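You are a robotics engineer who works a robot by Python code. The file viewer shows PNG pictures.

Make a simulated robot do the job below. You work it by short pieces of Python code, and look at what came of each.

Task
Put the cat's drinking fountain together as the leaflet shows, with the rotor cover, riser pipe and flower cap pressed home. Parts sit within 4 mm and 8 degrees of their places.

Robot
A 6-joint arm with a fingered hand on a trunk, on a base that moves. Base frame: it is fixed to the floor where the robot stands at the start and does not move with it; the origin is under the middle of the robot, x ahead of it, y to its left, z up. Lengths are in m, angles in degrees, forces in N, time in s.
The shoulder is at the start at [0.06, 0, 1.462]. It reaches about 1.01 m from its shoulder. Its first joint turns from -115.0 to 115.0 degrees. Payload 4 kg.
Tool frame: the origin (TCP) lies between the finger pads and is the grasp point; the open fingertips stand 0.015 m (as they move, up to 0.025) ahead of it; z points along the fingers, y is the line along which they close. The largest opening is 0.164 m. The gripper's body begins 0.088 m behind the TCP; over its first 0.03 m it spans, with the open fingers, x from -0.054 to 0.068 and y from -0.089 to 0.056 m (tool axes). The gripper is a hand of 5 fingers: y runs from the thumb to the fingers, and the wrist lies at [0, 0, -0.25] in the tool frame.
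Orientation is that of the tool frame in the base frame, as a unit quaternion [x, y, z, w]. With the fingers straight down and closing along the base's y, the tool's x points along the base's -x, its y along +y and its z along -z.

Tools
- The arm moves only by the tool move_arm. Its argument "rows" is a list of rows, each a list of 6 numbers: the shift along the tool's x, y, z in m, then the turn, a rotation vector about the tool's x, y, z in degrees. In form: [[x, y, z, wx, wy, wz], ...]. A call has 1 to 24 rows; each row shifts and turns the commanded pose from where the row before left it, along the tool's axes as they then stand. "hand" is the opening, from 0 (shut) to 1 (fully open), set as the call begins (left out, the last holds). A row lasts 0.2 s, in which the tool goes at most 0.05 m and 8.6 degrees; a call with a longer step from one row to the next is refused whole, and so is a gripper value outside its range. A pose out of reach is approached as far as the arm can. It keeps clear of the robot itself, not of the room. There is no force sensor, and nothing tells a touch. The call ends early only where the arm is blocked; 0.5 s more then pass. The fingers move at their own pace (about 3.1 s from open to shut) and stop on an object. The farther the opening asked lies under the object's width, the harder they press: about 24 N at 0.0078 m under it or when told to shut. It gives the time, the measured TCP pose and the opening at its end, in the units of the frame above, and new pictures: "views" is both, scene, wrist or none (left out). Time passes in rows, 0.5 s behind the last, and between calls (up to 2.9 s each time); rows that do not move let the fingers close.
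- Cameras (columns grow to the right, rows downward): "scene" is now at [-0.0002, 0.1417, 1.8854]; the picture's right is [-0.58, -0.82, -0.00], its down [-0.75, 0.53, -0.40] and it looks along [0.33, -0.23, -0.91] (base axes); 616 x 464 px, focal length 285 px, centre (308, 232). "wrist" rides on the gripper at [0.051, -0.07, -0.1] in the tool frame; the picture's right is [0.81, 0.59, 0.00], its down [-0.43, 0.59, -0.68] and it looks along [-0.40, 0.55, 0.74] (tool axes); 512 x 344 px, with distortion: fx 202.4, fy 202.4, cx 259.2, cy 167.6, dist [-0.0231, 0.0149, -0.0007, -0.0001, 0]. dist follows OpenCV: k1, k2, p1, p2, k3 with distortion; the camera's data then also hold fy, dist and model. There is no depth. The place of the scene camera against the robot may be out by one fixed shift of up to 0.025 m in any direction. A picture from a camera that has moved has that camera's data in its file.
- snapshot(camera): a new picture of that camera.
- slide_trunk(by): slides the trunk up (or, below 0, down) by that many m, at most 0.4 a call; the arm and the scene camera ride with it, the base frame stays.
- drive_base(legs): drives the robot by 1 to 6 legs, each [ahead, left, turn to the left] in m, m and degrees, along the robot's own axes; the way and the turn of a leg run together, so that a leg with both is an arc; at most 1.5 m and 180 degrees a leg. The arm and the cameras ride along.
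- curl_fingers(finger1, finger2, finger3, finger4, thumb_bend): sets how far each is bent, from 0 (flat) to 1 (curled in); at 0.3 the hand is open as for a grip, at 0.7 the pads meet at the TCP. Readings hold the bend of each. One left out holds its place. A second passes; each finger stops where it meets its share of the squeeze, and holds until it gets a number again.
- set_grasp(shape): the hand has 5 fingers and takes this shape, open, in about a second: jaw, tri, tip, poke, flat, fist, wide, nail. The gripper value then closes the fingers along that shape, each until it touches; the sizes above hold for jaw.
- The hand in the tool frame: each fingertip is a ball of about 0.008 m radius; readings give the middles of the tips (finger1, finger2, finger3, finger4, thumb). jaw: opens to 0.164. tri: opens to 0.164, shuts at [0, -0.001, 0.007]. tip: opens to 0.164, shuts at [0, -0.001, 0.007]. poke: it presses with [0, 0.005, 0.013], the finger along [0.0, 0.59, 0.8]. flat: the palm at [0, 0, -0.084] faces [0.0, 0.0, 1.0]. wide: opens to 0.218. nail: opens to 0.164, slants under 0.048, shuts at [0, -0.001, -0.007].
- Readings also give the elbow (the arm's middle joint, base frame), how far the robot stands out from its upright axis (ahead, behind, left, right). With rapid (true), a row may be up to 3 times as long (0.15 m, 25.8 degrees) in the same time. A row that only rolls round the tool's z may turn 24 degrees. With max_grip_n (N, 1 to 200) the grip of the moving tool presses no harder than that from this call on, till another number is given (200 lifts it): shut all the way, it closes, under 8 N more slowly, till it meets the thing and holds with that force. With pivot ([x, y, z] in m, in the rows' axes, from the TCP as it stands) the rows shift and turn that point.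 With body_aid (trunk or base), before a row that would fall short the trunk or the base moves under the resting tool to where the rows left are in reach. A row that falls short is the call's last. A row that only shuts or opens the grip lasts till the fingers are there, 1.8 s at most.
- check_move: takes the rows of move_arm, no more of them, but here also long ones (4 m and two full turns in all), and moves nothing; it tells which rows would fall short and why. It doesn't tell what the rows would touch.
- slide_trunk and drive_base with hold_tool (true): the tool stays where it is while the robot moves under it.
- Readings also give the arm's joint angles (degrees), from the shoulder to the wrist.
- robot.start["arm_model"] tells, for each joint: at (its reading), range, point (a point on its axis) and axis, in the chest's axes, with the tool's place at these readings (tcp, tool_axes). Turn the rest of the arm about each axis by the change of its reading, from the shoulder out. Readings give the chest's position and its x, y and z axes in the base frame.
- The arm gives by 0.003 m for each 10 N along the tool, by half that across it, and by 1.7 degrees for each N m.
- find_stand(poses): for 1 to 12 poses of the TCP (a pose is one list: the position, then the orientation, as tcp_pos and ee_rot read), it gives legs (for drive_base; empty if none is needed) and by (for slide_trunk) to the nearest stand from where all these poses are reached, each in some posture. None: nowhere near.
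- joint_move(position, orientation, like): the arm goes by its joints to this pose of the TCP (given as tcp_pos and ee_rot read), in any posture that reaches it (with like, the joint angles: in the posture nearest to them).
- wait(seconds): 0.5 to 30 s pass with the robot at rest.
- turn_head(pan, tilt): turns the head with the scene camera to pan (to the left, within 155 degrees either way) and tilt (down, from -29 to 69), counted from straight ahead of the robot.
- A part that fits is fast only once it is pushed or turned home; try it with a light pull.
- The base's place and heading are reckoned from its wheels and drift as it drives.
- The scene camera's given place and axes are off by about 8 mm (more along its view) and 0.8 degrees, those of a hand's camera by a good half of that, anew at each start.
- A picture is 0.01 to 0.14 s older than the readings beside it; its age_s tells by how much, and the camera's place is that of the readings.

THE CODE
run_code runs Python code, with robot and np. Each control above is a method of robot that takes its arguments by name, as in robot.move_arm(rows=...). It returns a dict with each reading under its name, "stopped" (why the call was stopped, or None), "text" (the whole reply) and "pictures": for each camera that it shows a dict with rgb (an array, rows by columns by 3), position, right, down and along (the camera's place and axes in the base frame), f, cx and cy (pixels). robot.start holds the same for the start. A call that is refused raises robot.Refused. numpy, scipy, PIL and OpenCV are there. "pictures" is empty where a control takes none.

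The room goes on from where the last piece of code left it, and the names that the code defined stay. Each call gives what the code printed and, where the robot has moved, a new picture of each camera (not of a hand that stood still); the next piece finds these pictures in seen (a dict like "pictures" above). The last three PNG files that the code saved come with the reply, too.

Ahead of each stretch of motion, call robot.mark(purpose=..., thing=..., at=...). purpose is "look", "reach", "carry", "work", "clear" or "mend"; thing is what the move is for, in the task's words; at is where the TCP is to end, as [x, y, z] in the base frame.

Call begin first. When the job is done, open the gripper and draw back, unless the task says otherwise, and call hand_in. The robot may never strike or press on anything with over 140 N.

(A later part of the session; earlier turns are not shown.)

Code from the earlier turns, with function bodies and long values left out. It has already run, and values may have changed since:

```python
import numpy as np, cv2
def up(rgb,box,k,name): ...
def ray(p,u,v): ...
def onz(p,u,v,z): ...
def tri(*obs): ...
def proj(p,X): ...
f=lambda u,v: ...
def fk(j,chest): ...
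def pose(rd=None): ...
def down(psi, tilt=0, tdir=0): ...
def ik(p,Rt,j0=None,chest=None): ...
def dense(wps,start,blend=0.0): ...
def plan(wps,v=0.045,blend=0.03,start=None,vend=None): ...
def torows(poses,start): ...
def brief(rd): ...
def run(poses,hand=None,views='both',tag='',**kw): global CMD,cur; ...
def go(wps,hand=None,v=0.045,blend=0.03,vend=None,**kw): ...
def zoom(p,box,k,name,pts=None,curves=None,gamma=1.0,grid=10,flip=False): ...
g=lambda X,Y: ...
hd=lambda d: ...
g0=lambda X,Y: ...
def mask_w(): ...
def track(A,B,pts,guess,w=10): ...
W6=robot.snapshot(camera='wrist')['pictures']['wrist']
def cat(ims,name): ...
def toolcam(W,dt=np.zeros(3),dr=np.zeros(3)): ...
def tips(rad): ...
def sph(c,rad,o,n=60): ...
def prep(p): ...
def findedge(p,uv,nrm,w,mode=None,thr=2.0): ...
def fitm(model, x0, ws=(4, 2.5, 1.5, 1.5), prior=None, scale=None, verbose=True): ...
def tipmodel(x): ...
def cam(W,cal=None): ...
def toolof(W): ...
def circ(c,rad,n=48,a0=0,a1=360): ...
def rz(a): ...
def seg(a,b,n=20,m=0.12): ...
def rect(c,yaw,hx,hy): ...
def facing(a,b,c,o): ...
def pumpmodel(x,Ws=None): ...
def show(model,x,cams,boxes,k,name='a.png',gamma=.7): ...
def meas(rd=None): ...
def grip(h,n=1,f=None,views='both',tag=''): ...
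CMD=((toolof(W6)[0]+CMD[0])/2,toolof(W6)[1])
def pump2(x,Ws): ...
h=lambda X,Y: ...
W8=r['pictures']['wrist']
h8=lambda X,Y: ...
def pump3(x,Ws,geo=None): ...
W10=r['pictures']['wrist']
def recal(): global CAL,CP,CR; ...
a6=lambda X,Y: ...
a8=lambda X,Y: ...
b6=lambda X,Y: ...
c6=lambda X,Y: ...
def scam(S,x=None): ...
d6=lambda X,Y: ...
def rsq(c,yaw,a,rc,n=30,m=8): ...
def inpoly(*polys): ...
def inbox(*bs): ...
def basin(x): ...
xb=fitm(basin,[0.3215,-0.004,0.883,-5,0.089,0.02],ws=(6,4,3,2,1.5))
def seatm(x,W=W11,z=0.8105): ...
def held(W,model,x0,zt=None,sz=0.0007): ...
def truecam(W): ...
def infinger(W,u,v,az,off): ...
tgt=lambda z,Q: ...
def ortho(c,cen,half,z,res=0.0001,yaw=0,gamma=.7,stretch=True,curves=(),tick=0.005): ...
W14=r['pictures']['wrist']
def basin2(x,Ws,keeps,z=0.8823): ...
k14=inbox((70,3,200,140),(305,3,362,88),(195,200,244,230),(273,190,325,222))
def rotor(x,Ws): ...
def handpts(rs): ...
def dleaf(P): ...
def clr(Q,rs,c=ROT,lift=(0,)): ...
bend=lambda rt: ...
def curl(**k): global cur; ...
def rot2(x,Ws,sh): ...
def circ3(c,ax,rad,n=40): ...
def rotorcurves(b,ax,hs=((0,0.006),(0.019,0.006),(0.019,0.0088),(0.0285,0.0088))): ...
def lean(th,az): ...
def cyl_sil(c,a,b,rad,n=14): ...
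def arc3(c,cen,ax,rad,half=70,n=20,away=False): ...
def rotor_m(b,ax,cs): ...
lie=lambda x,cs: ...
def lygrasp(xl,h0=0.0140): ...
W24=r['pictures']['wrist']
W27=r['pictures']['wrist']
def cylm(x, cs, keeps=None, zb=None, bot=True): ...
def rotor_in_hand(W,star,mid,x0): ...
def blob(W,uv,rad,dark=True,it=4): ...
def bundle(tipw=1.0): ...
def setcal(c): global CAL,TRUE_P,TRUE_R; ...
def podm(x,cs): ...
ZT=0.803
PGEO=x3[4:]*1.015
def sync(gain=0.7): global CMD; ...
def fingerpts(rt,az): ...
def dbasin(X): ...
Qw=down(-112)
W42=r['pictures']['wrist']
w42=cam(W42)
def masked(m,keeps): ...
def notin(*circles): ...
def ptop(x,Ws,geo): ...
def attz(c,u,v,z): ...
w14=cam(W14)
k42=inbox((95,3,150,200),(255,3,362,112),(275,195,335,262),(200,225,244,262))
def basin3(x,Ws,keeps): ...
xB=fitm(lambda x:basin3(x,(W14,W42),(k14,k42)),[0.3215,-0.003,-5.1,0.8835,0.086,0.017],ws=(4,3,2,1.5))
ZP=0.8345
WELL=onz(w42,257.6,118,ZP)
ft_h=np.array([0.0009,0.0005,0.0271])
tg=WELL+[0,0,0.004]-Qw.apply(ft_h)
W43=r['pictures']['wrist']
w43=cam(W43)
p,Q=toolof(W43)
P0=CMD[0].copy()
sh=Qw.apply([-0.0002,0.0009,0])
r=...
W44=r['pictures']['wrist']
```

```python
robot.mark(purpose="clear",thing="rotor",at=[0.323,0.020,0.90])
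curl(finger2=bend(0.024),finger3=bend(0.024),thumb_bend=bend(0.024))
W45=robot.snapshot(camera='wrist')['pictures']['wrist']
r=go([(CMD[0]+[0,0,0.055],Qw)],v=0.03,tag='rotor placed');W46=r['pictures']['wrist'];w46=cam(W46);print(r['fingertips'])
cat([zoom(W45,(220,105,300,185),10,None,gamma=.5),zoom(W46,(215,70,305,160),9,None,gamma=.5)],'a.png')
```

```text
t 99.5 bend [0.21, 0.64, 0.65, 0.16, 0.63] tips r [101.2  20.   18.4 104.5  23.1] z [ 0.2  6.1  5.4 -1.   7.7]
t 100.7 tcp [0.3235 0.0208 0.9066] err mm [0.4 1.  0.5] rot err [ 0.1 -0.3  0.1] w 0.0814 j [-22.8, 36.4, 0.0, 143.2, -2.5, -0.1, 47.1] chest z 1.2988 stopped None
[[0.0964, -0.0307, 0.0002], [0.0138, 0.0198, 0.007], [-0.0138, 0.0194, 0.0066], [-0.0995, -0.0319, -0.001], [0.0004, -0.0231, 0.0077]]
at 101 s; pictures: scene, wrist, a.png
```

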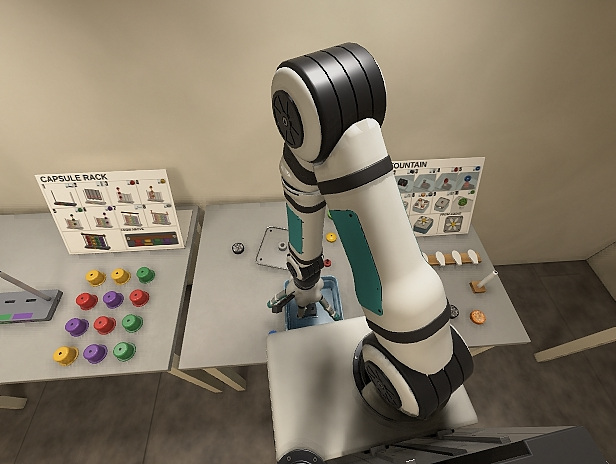

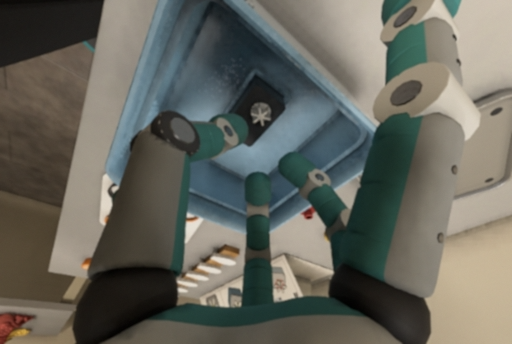

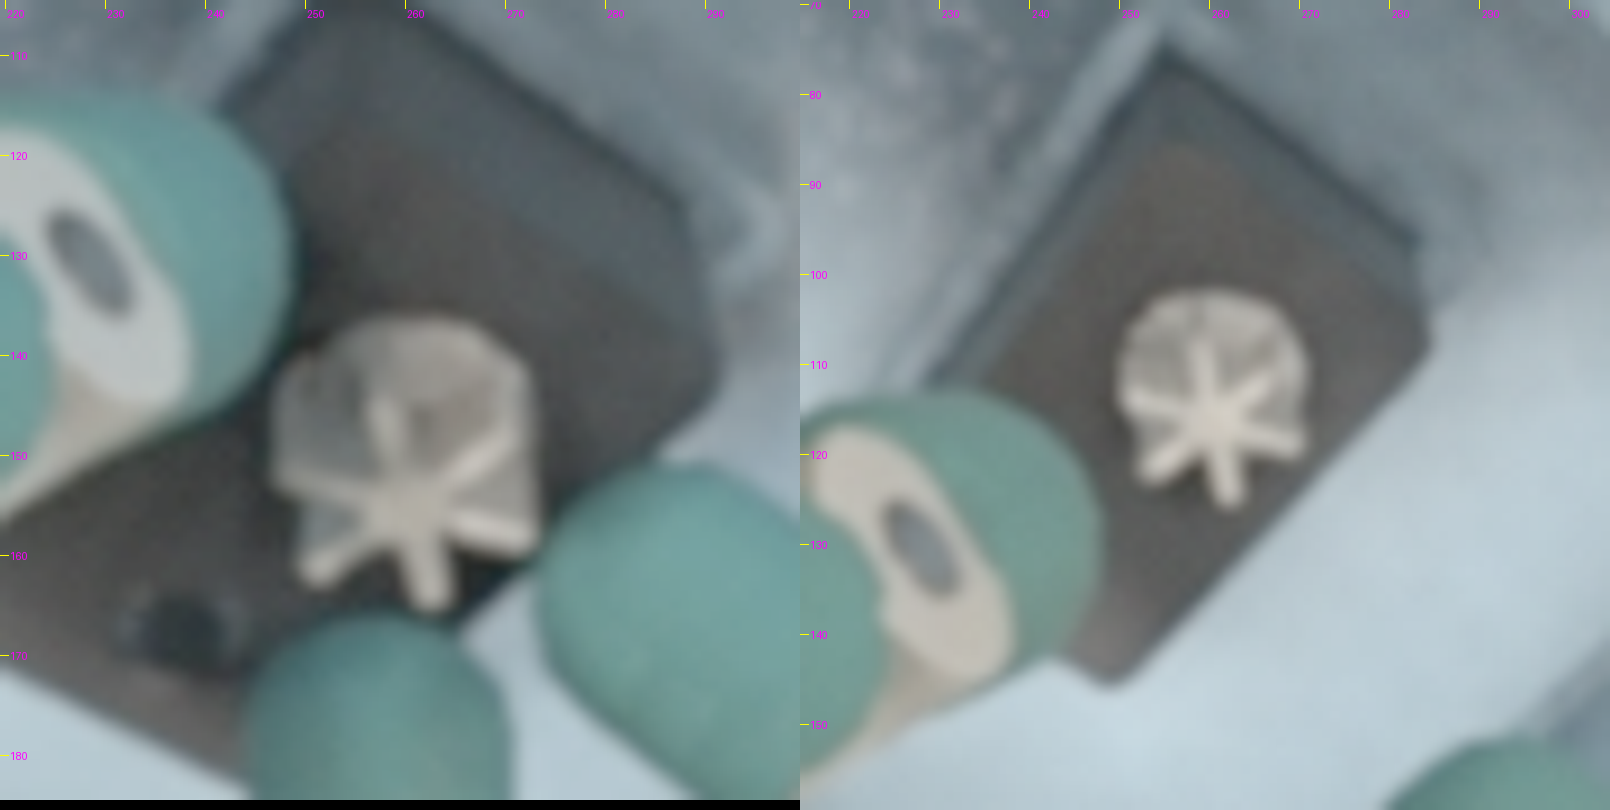

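```python
w45=cam(W45)
print('star',tri((w45,260.3,155.2),(w46,260.5,116.2)),onz(w45,260.3,155.2,ZP+0.0100),onz(w46,260.5,116.2,ZP+0.0100),'outlet',onz(w45,237.5,167.5,ZP))
def redm(x,cs):
    cx,cy,R1,h1,r2,h2,r3=x;out=[]
    for c in cs:
        a=hd(c['position']-[cx,cy,0])
        out+=[(c,circ([cx,cy,ZT],R1,24,a-65,a+65),None,None),(c,circ([cx,cy,ZT+h1],R1,40,a-120,a+120),None,None),(c,circ([cx,cy,ZT+h2],r2,40),None,None),(c,circ([cx,cy,ZT+h2],r3,40),None,None)]
    return out
cs=[cam(W) for W in(W24,W27,W6)]
g_=tri((cs[0],67,47.5),(cs[1],57,57.5),(cs[2],26.2,138.5));print(g_)
xR=fitm(lambda x:redm(x,cs),[g_[0][0],g_[0][1],0.0135,0.012,0.007,g_[0][2]-ZT,0.005],ws=(4,3,2,1.5))
show(lambda x:redm(x,cs),xR,(W24,W27,W6),((30,0,125,75),(15,0,120,80),(10,110,65,150)),7)
```

```text
star (array([0.3256, 0.0215, 0.8427]), [0.0001, 0.0001]) [0.3249 0.0228 0.8445] [0.3249 0.0222 0.8445] outlet [ 0.3205 -0.0041  0.8345]
(array([ 0.4883, -0.0956,  0.8266]), [0.0003, 0.0013, 0.001])
fit [ 0.4883 -0.0957  0.0138  0.0105  0.0049  0.0236  0.0048] n 382 med res px 0.53
at 101 s; pictures: a.png
```

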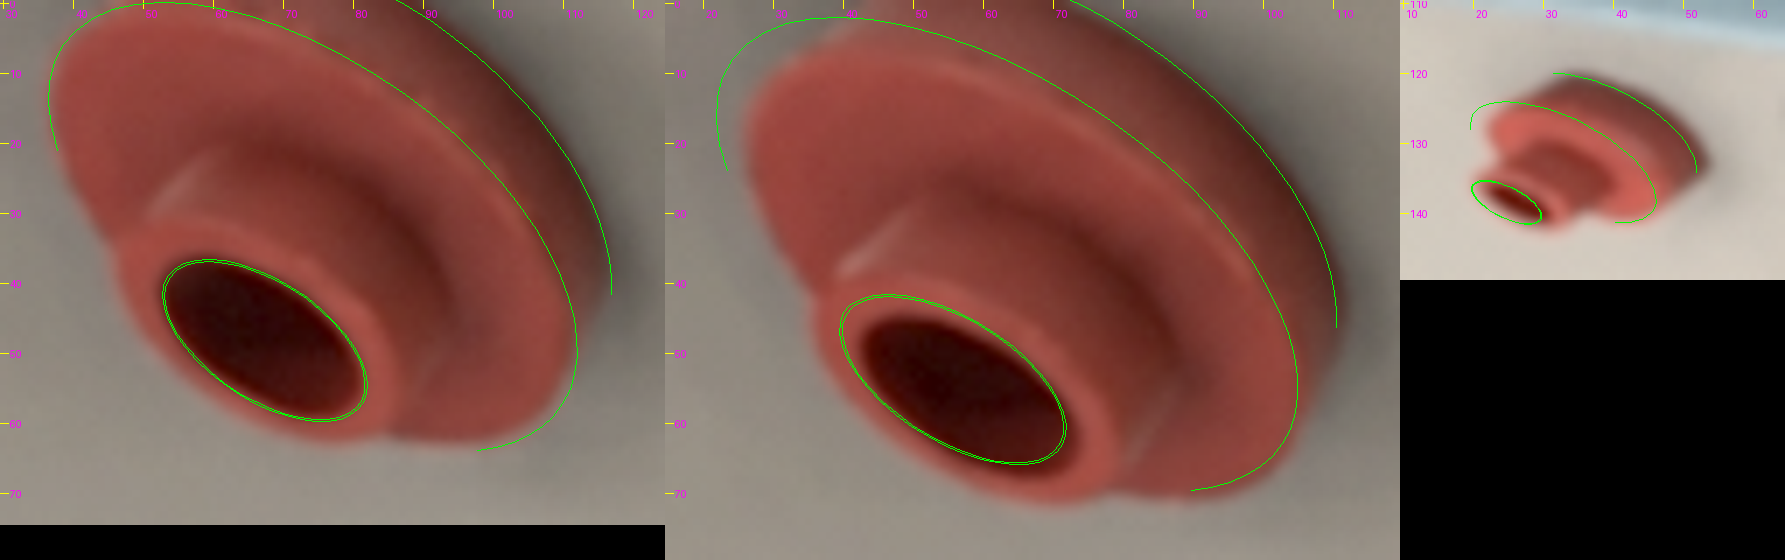

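```python
ROTW=np.array([0.3245,0.0220]);OUTL=np.array([0.3208,-0.0045])
RED=np.array([0.4884,-0.0957]);sync(0.6)
tg=np.r_[RED,ZT+0.0205+0.006]-Qw.apply([0,-0.0007,0])
robot.mark(purpose="reach",thing="rotor cover",at=[float(x) for x in tg])
r=go([([0.33,0.015,0.935],Qw),(np.r_[tg[:2]+[-0.02,0.015],0.93],Qw),(tg+[0,0,0.04],Qw),(tg,Qw)],hand=0.18,blend=0.025,vend=0.006,views='wrist',tag='red down')
W47=r['pictures']['wrist'];w47=cam(W47);p,Q=toolof(W47);print(r['fingertips'],p)
def redc(c,x,y,z): return [proj(c,circ([x,y,z+h],rr)) for h,rr in((0,0.0135),(0.012,0.0135),(0.0236,0.0068),(0.0236,0.0047))]
zoom(W47,(215,105,305,195),10,'a.png',gamma=.7,curves=redc(w47,*RED,ZT))
```

```text
t 102.9 tcp [ 0.4892 -0.0963  0.8291] err mm [ 0.2 -0.3 -0.4] rot err [ 0.1 -0.1 -0.3] w 0.029 j [0.8, 55.1, 0.0, 114.0, 1.2, 10.6, 20.3] chest z 1.2995 stopped None
[[0.1124, -0.0371, -0.0108], [0.0148, 0.0177, 0.0073], [-0.0124, 0.0176, 0.0077], [-0.1129, -0.0353, -0.0116], [-0.0003, -0.0232, 0.0073]] [ 0.4882 -0.0961  0.8282]
at 103 s; pictures: scene, wrist, a.png
```

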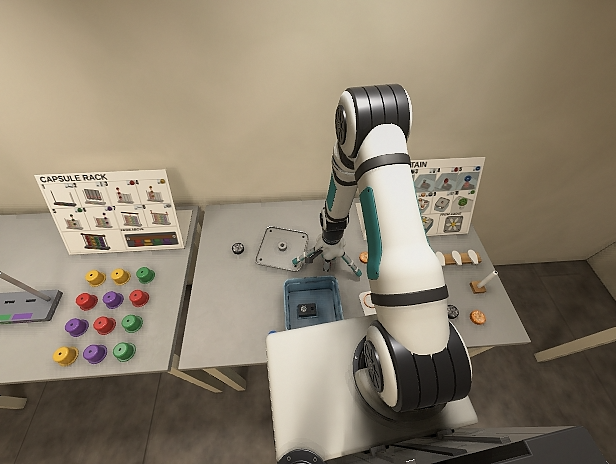

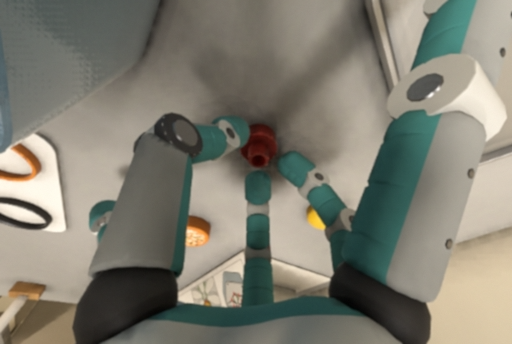

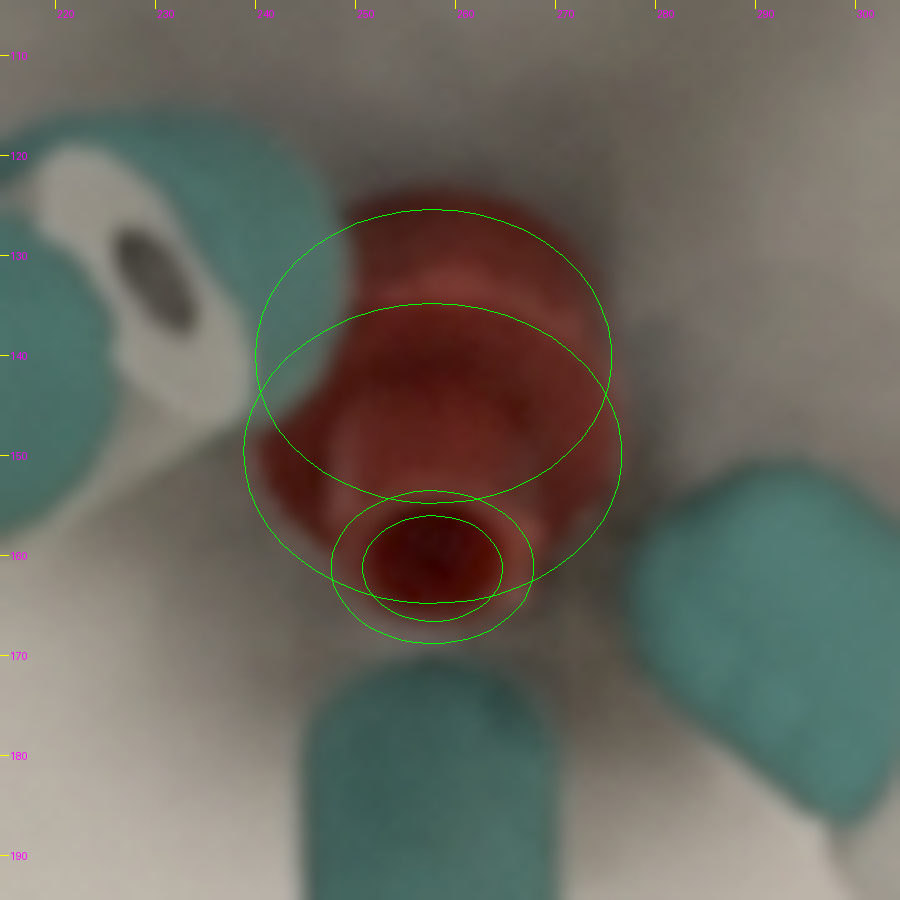

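```python
CMD0=CMD;r=run([(CMD[0]+[0,0,0.0005],Qw),(CMD[0]+[0,0,0.0005],Qw),(CMD[0]+[0,0,0.0005],Qw),(CMD[0]+[0,0,0.0005],Qw)],hand=0.02,max_grip_n=12,views='wrist',tag='red grip');W48=r['pictures']['wrist'];print(r['fingertips'],toolof(W48)[0])
rr=np.linalg.norm(np.array(r['fingertips'])[[1,2,4],:2],axis=1)
if 0.0115<rr.mean()<0.0165:
    robot.mark(purpose="carry",thing="rotor cover",at=[0.3245,0.022,0.861])
    P0=CMD[0].copy();pl=[(P0+[0,0,0.005],Qw)]
    pl+=plan([(P0+[0,0,0.09],Qw),([0.42,-0.05,0.935],Qw),(np.r_[ROTW,0.935],Qw),(np.r_[ROTW,0.898],Qw)],v=0.045,blend=0.025,start=pl[-1],vend=0.012)
    r=run(pl,views='wrist',tag='red over');W49=r['pictures']['wrist'];w49=cam(W49);print(r['fingertips'])
    cat([zoom(W48,(220,95,300,185),10,None,gamma=.6),zoom(W49,(220,95,300,185),10,None,gamma=.6,curves=[proj(w49,circ([*ROTW,ZP+0.0095],0.009))])],'a.png')
```

```text
t 105.0 tcp [ 0.4889 -0.0953  0.829 ] err mm [-0.1  0.7 -1. ] rot err [ 0.1 -0.1 -0.3] w 0.0106 j [0.7, 55.0, 0.0, 114.1, 1.2, 10.6, 20.3] chest z 1.2995 stopped None
[[0.0948, -0.0307, 0.0022], [0.0083, 0.0126, 0.0068], [-0.0067, 0.0112, 0.0064], [-0.0965, -0.031, 0.0016], [-0.0006, -0.0123, 0.006]] [ 0.4882 -0.0963  0.8295]
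t 107.4 tcp [0.3255 0.0219 0.8973] err mm [ 1.  -0.1 -0.7] rot err [-0.  -0.2 -0.3] w 0.0106 j [-23.1, 38.1, 0.0, 142.1, 3.0, -0.5, 42.4] chest z 1.2989 stopped None
[[0.089, -0.0292, 0.0052], [0.0083, 0.0126, 0.0068], [-0.0067, 0.0112, 0.0064], [-0.0891, -0.0288, 0.0048], [-0.0006, -0.0123, 0.006]]
at 107 s; pictures: scene, wrist, a.png
```

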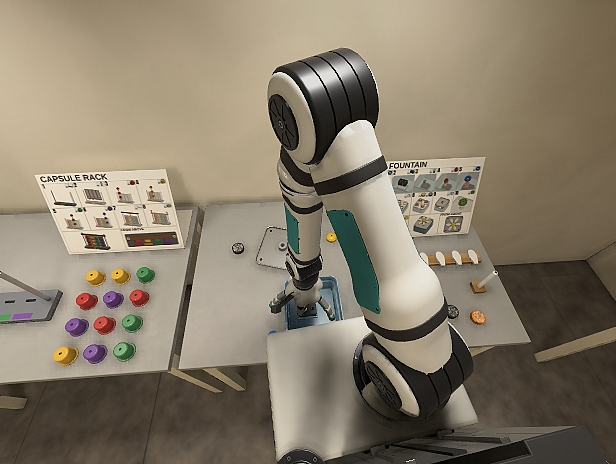

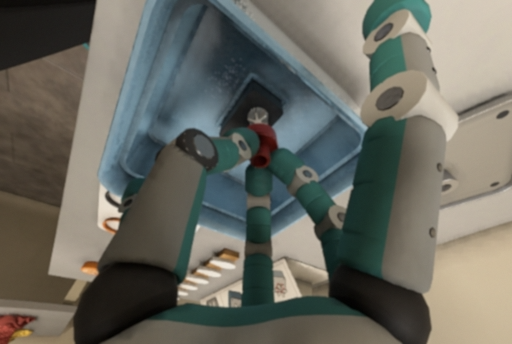

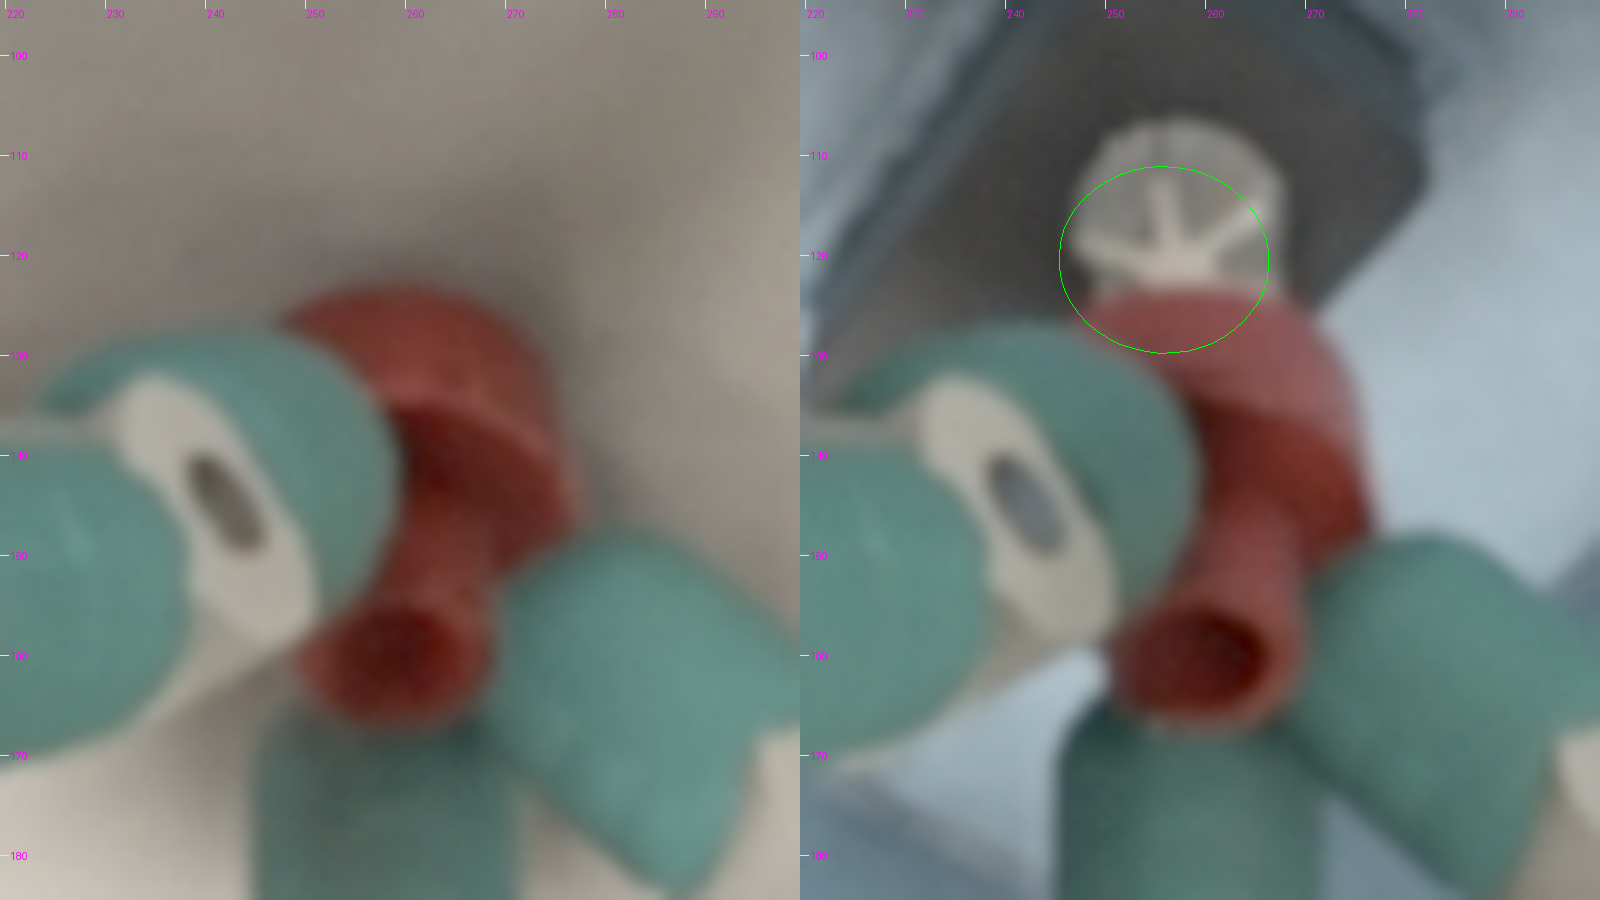

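```python
ct=truecam(W49);zb=0.0265
xf=fitm(lambda x:[(ct,circ([x[0],x[1],zb],x[2],50,-54-100,-54+100),None,inbox((249,115,280,138)))],[0.0005,0,0.0135],ws=(2,1.5),prior=lambda x:np.array([(x[2]-0.0135)/0.0002]))
print('hole',attz(ct,259.3,160.3,zb-0.0236))
st=onz(w49,256.5,121,ZP+0.0095);xi=fitm(lambda x:[(w49,circ([x[0],x[1],ZP+0.001],x[2],40,40,200),None,inbox((240,100,275,116)))],[*st[:2],0.009],ws=(2,1.5));print(st)
cb_h=np.array([xf[0],xf[1],zb]);sync(0.9)
tgt=np.r_[(st[:2]+xi[:2])/2,ZP+0.0095+0.003];tg=tgt-Qw.apply(cb_h);print(tg-CMD[0])
r=go([(tg+[0,0,0.01],Qw),(tg,Qw)],v=0.014,vend=0.004,blend=0.004,views='wrist',tag='red above');W50=r['pictures']['wrist'];w50=cam(W50);p,Q=toolof(W50);print(p+Q.apply(cb_h),tgt)
zoom(W50,(225,95,305,175),11,'a.png',gamma=.55,curves=[proj(w50,circ([*tgt[:2],ZP+0.001],0.009))]+[proj(c,P) for c,P,_,k in pump3([*(tgt[:2]-rz(85).apply([0.0101,0,0])[:2]),ZP,85],(W50,),PGEO) if k is None][:4])
```

```text
fit [ 0.0013 -0.0007  0.0135] n 29 med res px 0.19
hole [0.0012 0.0007 0.0029]
fit [0.3257 0.0225 0.009 ] n 40 med res px 0.08
[0.325  0.0221 0.844 ]
[-0.0005 -0.0011 -0.024 ]
t 108.6 tcp [0.3256 0.0224 0.8739] err mm [0.  1.6 0.4] rot err [ 0.1 -0.1 -0.3] w 0.0106 j [-22.9, 43.2, 0.0, 140.2, -1.8, -3.7, 46.9] chest z 1.2988 stopped None
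[0.325  0.0233 0.8464] [0.3254 0.0223 0.847 ]
at 109 s; pictures: scene, wrist, a.png
```

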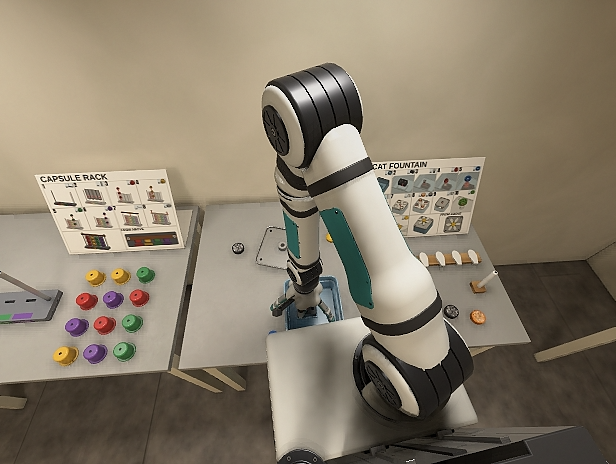

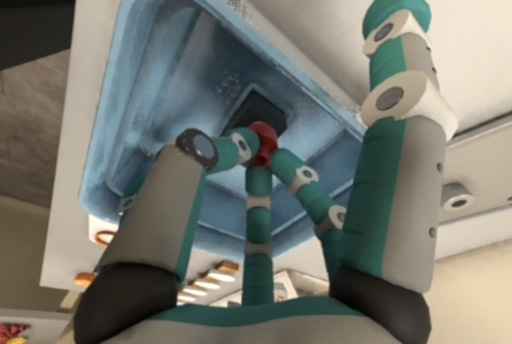

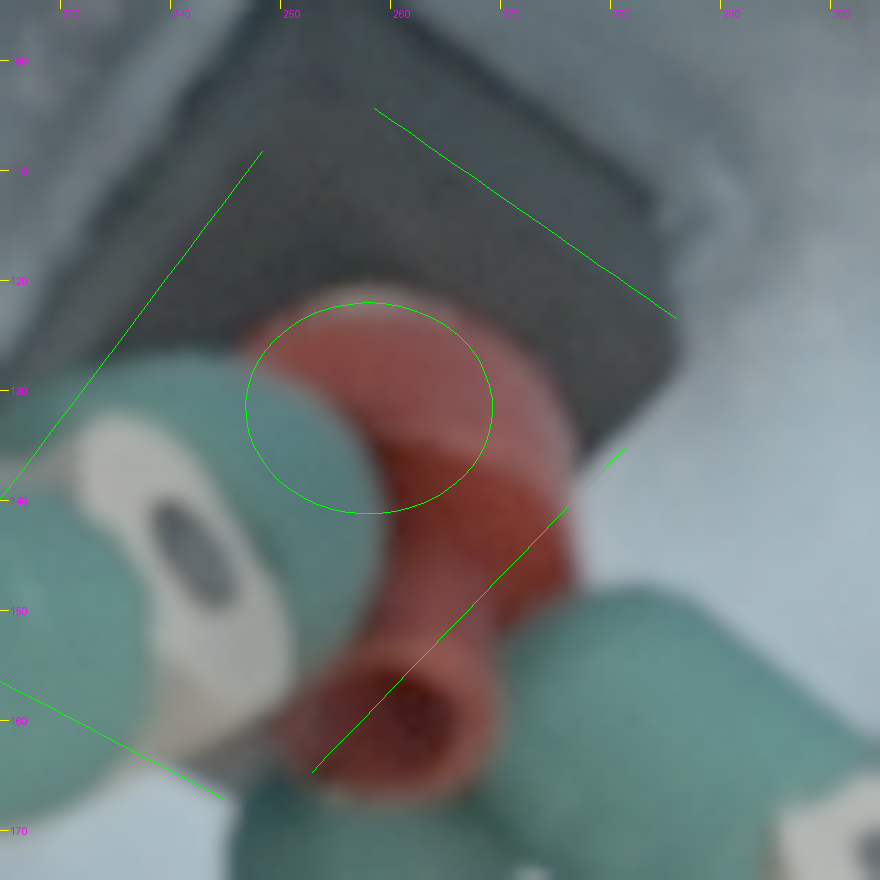

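```python
robot.mark(purpose="work",thing="rotor cover",at=[0.3255,0.0215,0.86])
P0=CMD[0].copy()+[-0.0001,0.0002,0]
r=run([(P0+[0,0,-d],Qw) for d in(0.002,0.004,0.006,0.008,0.010,0.012,0.0135,0.0145)],views='wrist',tag='red on');W51=r['pictures']['wrist'];w51=cam(W51);p,Q=toolof(W51);print(r['fingertips'],p-CMD[0],p+Q.apply(cb_h))
cat([zoom(W50,(225,100,300,175),11,None,gamma=.55),zoom(W51,(225,100,300,175),11,None,gamma=.55)],'a.png')
```

```text
t 110.3 tcp [0.325  0.0204 0.8618] err mm [-0.5 -0.6  2.8] rot err [ 0.  -0.3 -0.3] w 0.011 j [-22.9, 45.5, 0.0, 139.2, -0.6, -5.1, 45.8] chest z 1.2993 stopped None
[[0.089, -0.0292, 0.0052], [0.0083, 0.0126, 0.0068], [-0.0067, 0.0112, 0.0064], [-0.0891, -0.0288, 0.0048], [-0.0002, -0.0125, 0.0065]] [-0.001  -0.0009  0.0028] [0.3244 0.0217 0.8353]
at 110 s; pictures: scene, wrist, a.png
```

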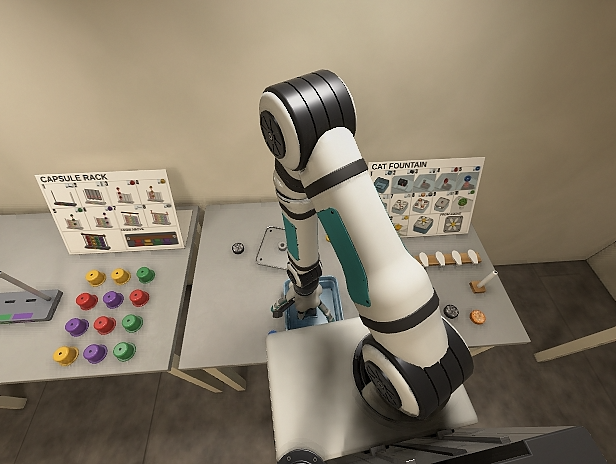

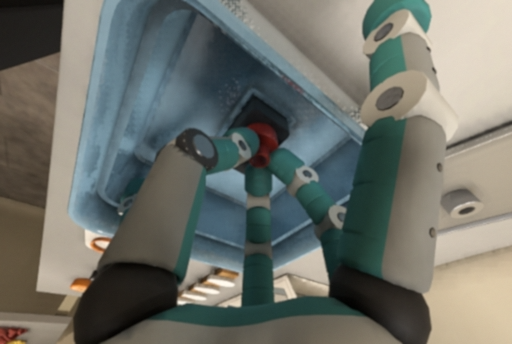

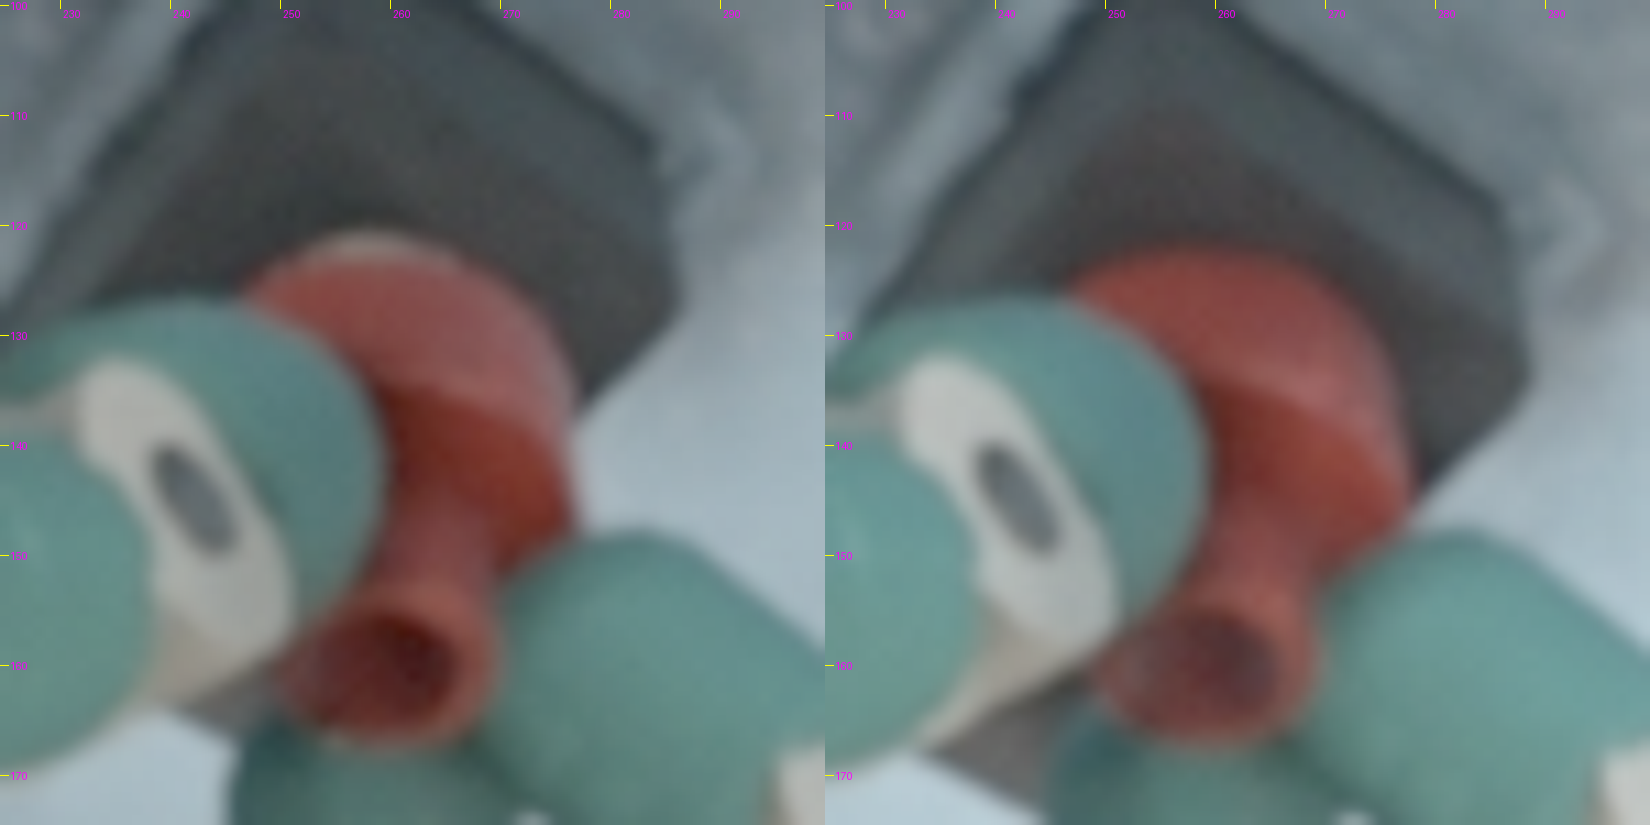

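```python
P1=CMD[0].copy()
r=run([(P1+[0,0,-d],Qw) for d in(0.002,0.004,0.0055)],views='wrist',tag='red press');W52=r['pictures']['wrist'];w52=cam(W52);p,Q=toolof(W52);print(r['fingertips'],p-CMD[0],p+Q.apply(cb_h))
cat([zoom(W51,(225,100,300,175),11,None,gamma=.55),zoom(W52,(225,100,300,175),11,None,gamma=.55)],'a.png')
```

```text
t 111.2 tcp [0.3248 0.0206 0.8614] err mm [-0.7 -0.4  7.9] rot err [ 0.1 -0.5 -0.2] w 0.0115 j [-23.0, 45.7, 0.0, 139.1, 0.2, -5.2, 45.1] chest z 1.2989 stopped None
[[0.089, -0.0292, 0.0052], [0.0083, 0.0126, 0.0068], [-0.0075, 0.0106, 0.0072], [-0.0891, -0.0288, 0.0048], [-0.0002, -0.0125, 0.0065]] [-0.0015  0.001   0.009 ] [0.324  0.0236 0.836 ]
at 111 s; pictures: scene, wrist, a.png
```

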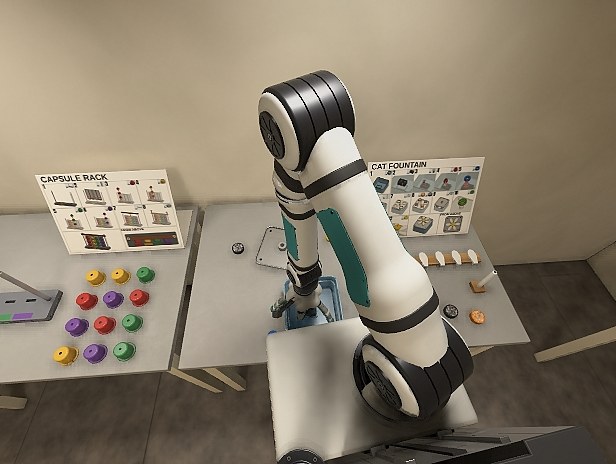

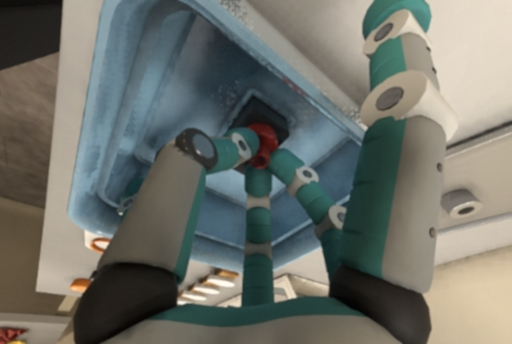

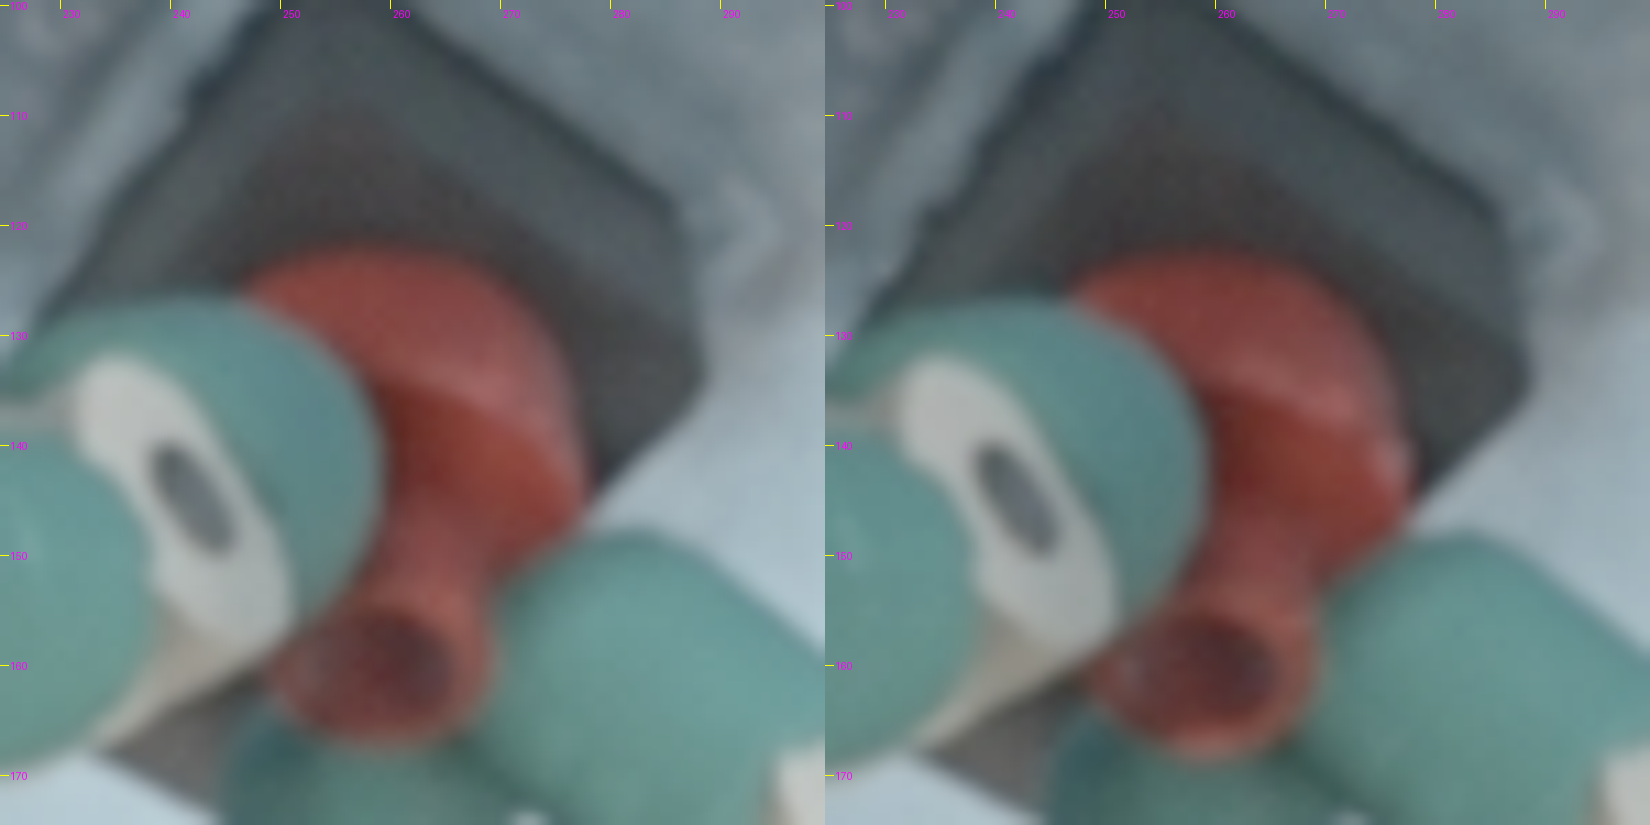

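```python
zc=0.8618
r=run([(np.r_[P1[:2],z],Qw) for z in(zc-0.004,zc,zc+0.002,zc+0.0035)],views='wrist',tag='red pull');W53=r['pictures']['wrist'];p,Q=toolof(W53);print(r['fingertips'],p-CMD[0])
cat([zoom(W52,(215,85,305,175),10,None,gamma=.55),zoom(W53,(215,85,305,175),10,None,gamma=.55)],'a.png')
```

```text
t 112.4 tcp [0.3247 0.0218 0.8654] err mm [-0.8  0.8  0.1] rot err [ 0.1 -0.2 -0.3] w 0.0111 j [-22.9, 44.9, 0.0, 139.4, -1.0, -4.6, 46.1] chest z 1.2994 stopped None
[[0.089, -0.0292, 0.0052], [0.0083, 0.0126, 0.0068], [-0.0068, 0.0111, 0.0071], [-0.0891, -0.0288, 0.0048], [0.0002, -0.0123, 0.0066]] [-0.0002  0.0003 -0.    ]
at 112 s; pictures: scene, wrist, a.png
```

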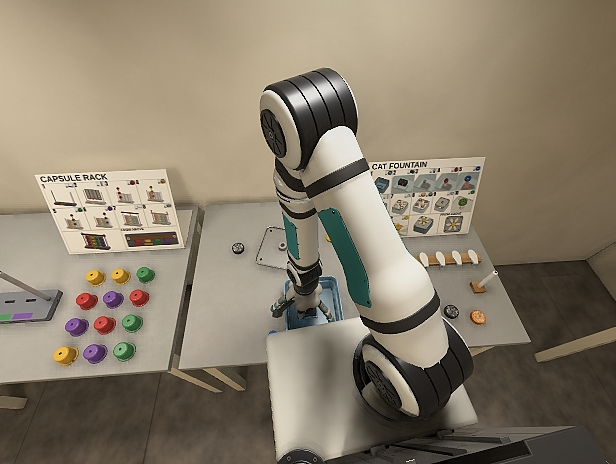

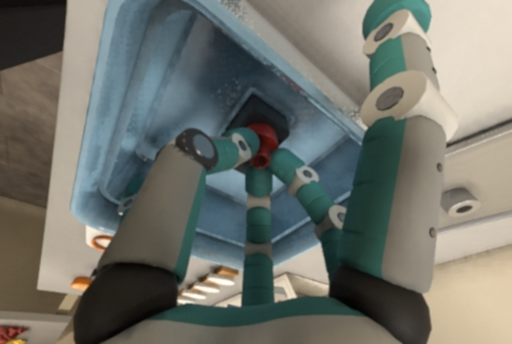

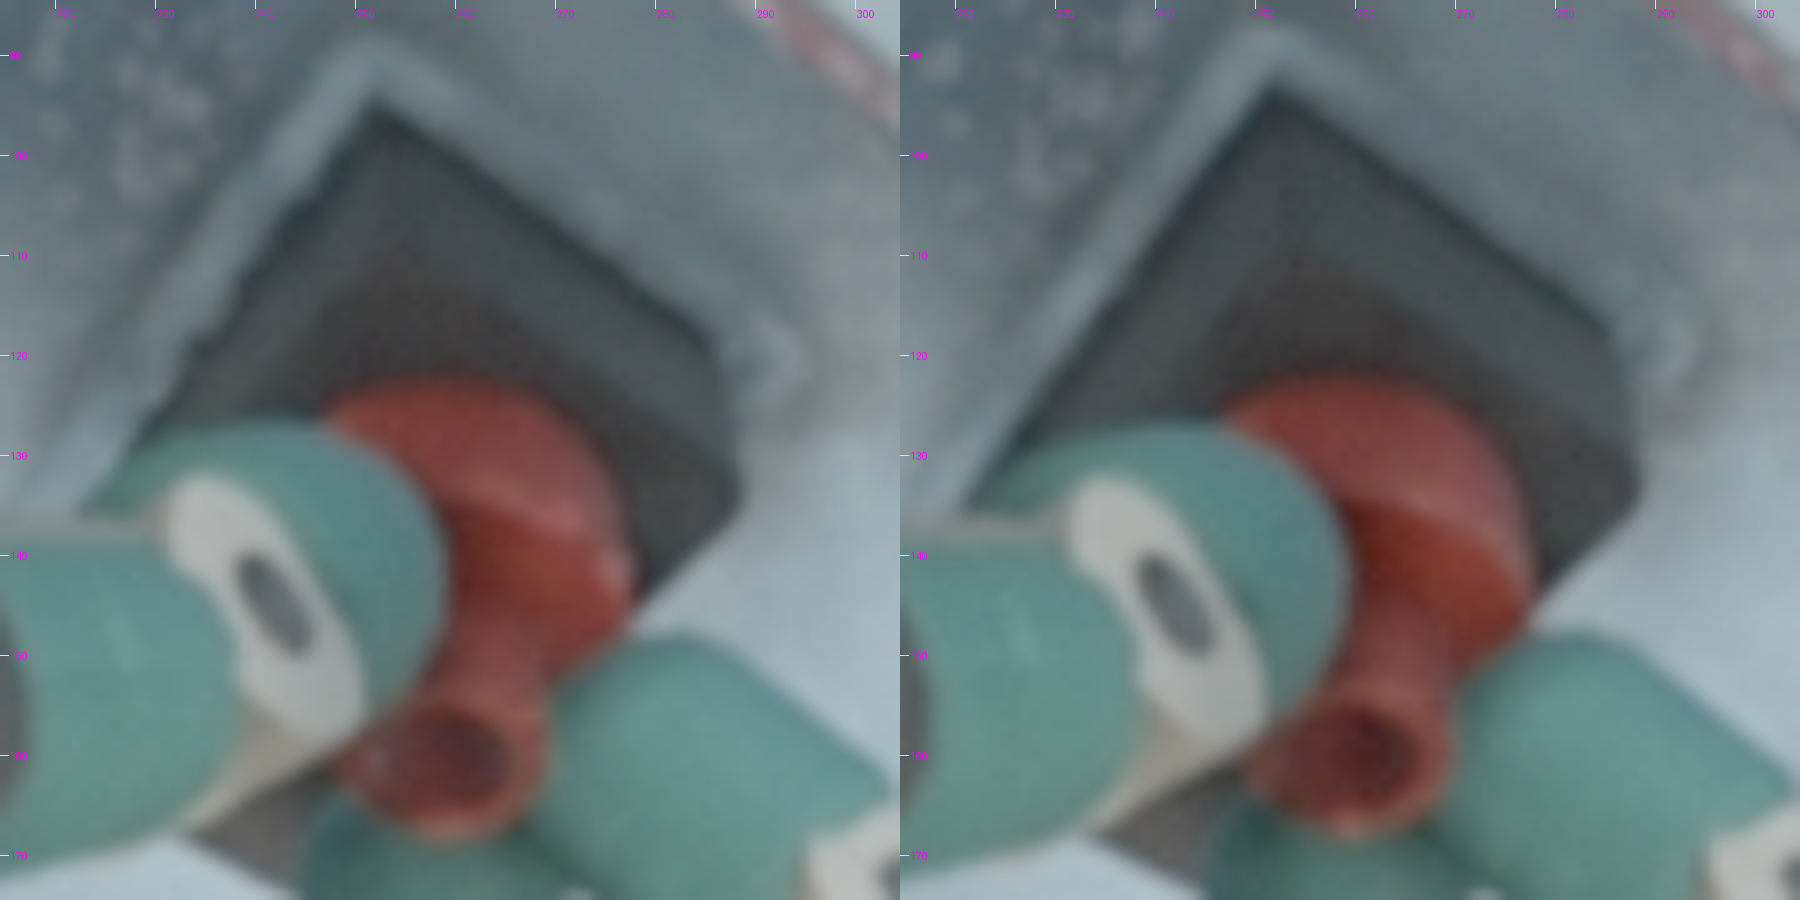

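```python
r=run([(np.r_[P1[:2],z],Qw) for z in(zc+0.001,zc-0.0008)],views='none',tag='red reseat')
robot.mark(purpose="clear",thing="rotor cover",at=[0.3255,0.021,0.90])
curl(finger2=bend(0.026),finger3=bend(0.026),thumb_bend=bend(0.026))
r=go([(np.r_[P1[:2],0.905],Qw)],v=0.03,views='wrist',tag='red placed');W54=r['pictures']['wrist'];w54=cam(W54)
def bluem(x,cs,keeps=None):
    cx,cy,R1,h,r2=x;out=[]
    for i,c in enumerate(cs):
        a=hd(c['position']-[cx,cy,0]);k=None if keeps is None else keeps[i]
        out+=[(c,circ([cx,cy,ZT],R1,24,a-65,a+65),None,k),(c,circ([cx,cy,ZT+h],R1,50),None,k),(c,circ([cx,cy,ZT+h],r2,40),None,k)]
    return out
cs=[cam(W10),cam(W8)];g_=onz(cs[0],43,209,ZT+0.009);print(g_,onz(cs[1],62.5,180.5,ZT+0.009))
xU=fitm(lambda x:bluem(x,cs,[None,inbox((0,0,69,344))]),[g_[0],g_[1],0.0165,0.009,0.008],ws=(4,3,2,1.5))
m=bluem(xU,cs)
cat([zoom(W10,(10,180,80,230),8,None,curves=[proj(c,P) for c,P,_,_ in m[:3]]),zoom(W8,(35,155,80,200),8,None,curves=[proj(c,P) for c,P,_,_ in m[3:]]),zoom(W54,(220,75,305,160),9,None,gamma=.55)],'a.png')
```

```text
t 113.0 tcp [0.3234 0.0214 0.8629] err mm [-2.1  0.4  1.9] rot err [ 0.1 -0.2 -0.3] w 0.0111 j [-23.0, 45.5, 0.0, 139.3, -1.0, -5.1, 46.1] chest z 1.2996 stopped None
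t 114.3 bend [0.27, 0.62, 0.63, 0.27, 0.61] tips r [93.7 25.5 24.1 93.6 25.8] z [5.2 6.6 6.1 4.8 5.9]
t 115.5 tcp [0.3242 0.0207 0.9059] err mm [-1.3 -0.3  0.9] rot err [-0.  -0.2 -0.3] w 0.0742 j [-23.0, 36.7, 0.0, 142.8, -2.4, 0.2, 47.6] chest z 1.2994 stopped None
[0.2704 0.1328 0.812 ] [0.2662 0.1321 0.812 ]
fit [0.2687 0.1339 0.0159 0.0094 0.007 ] n 175 med res px 0.35
at 115 s; pictures: scene, wrist, a.png
```

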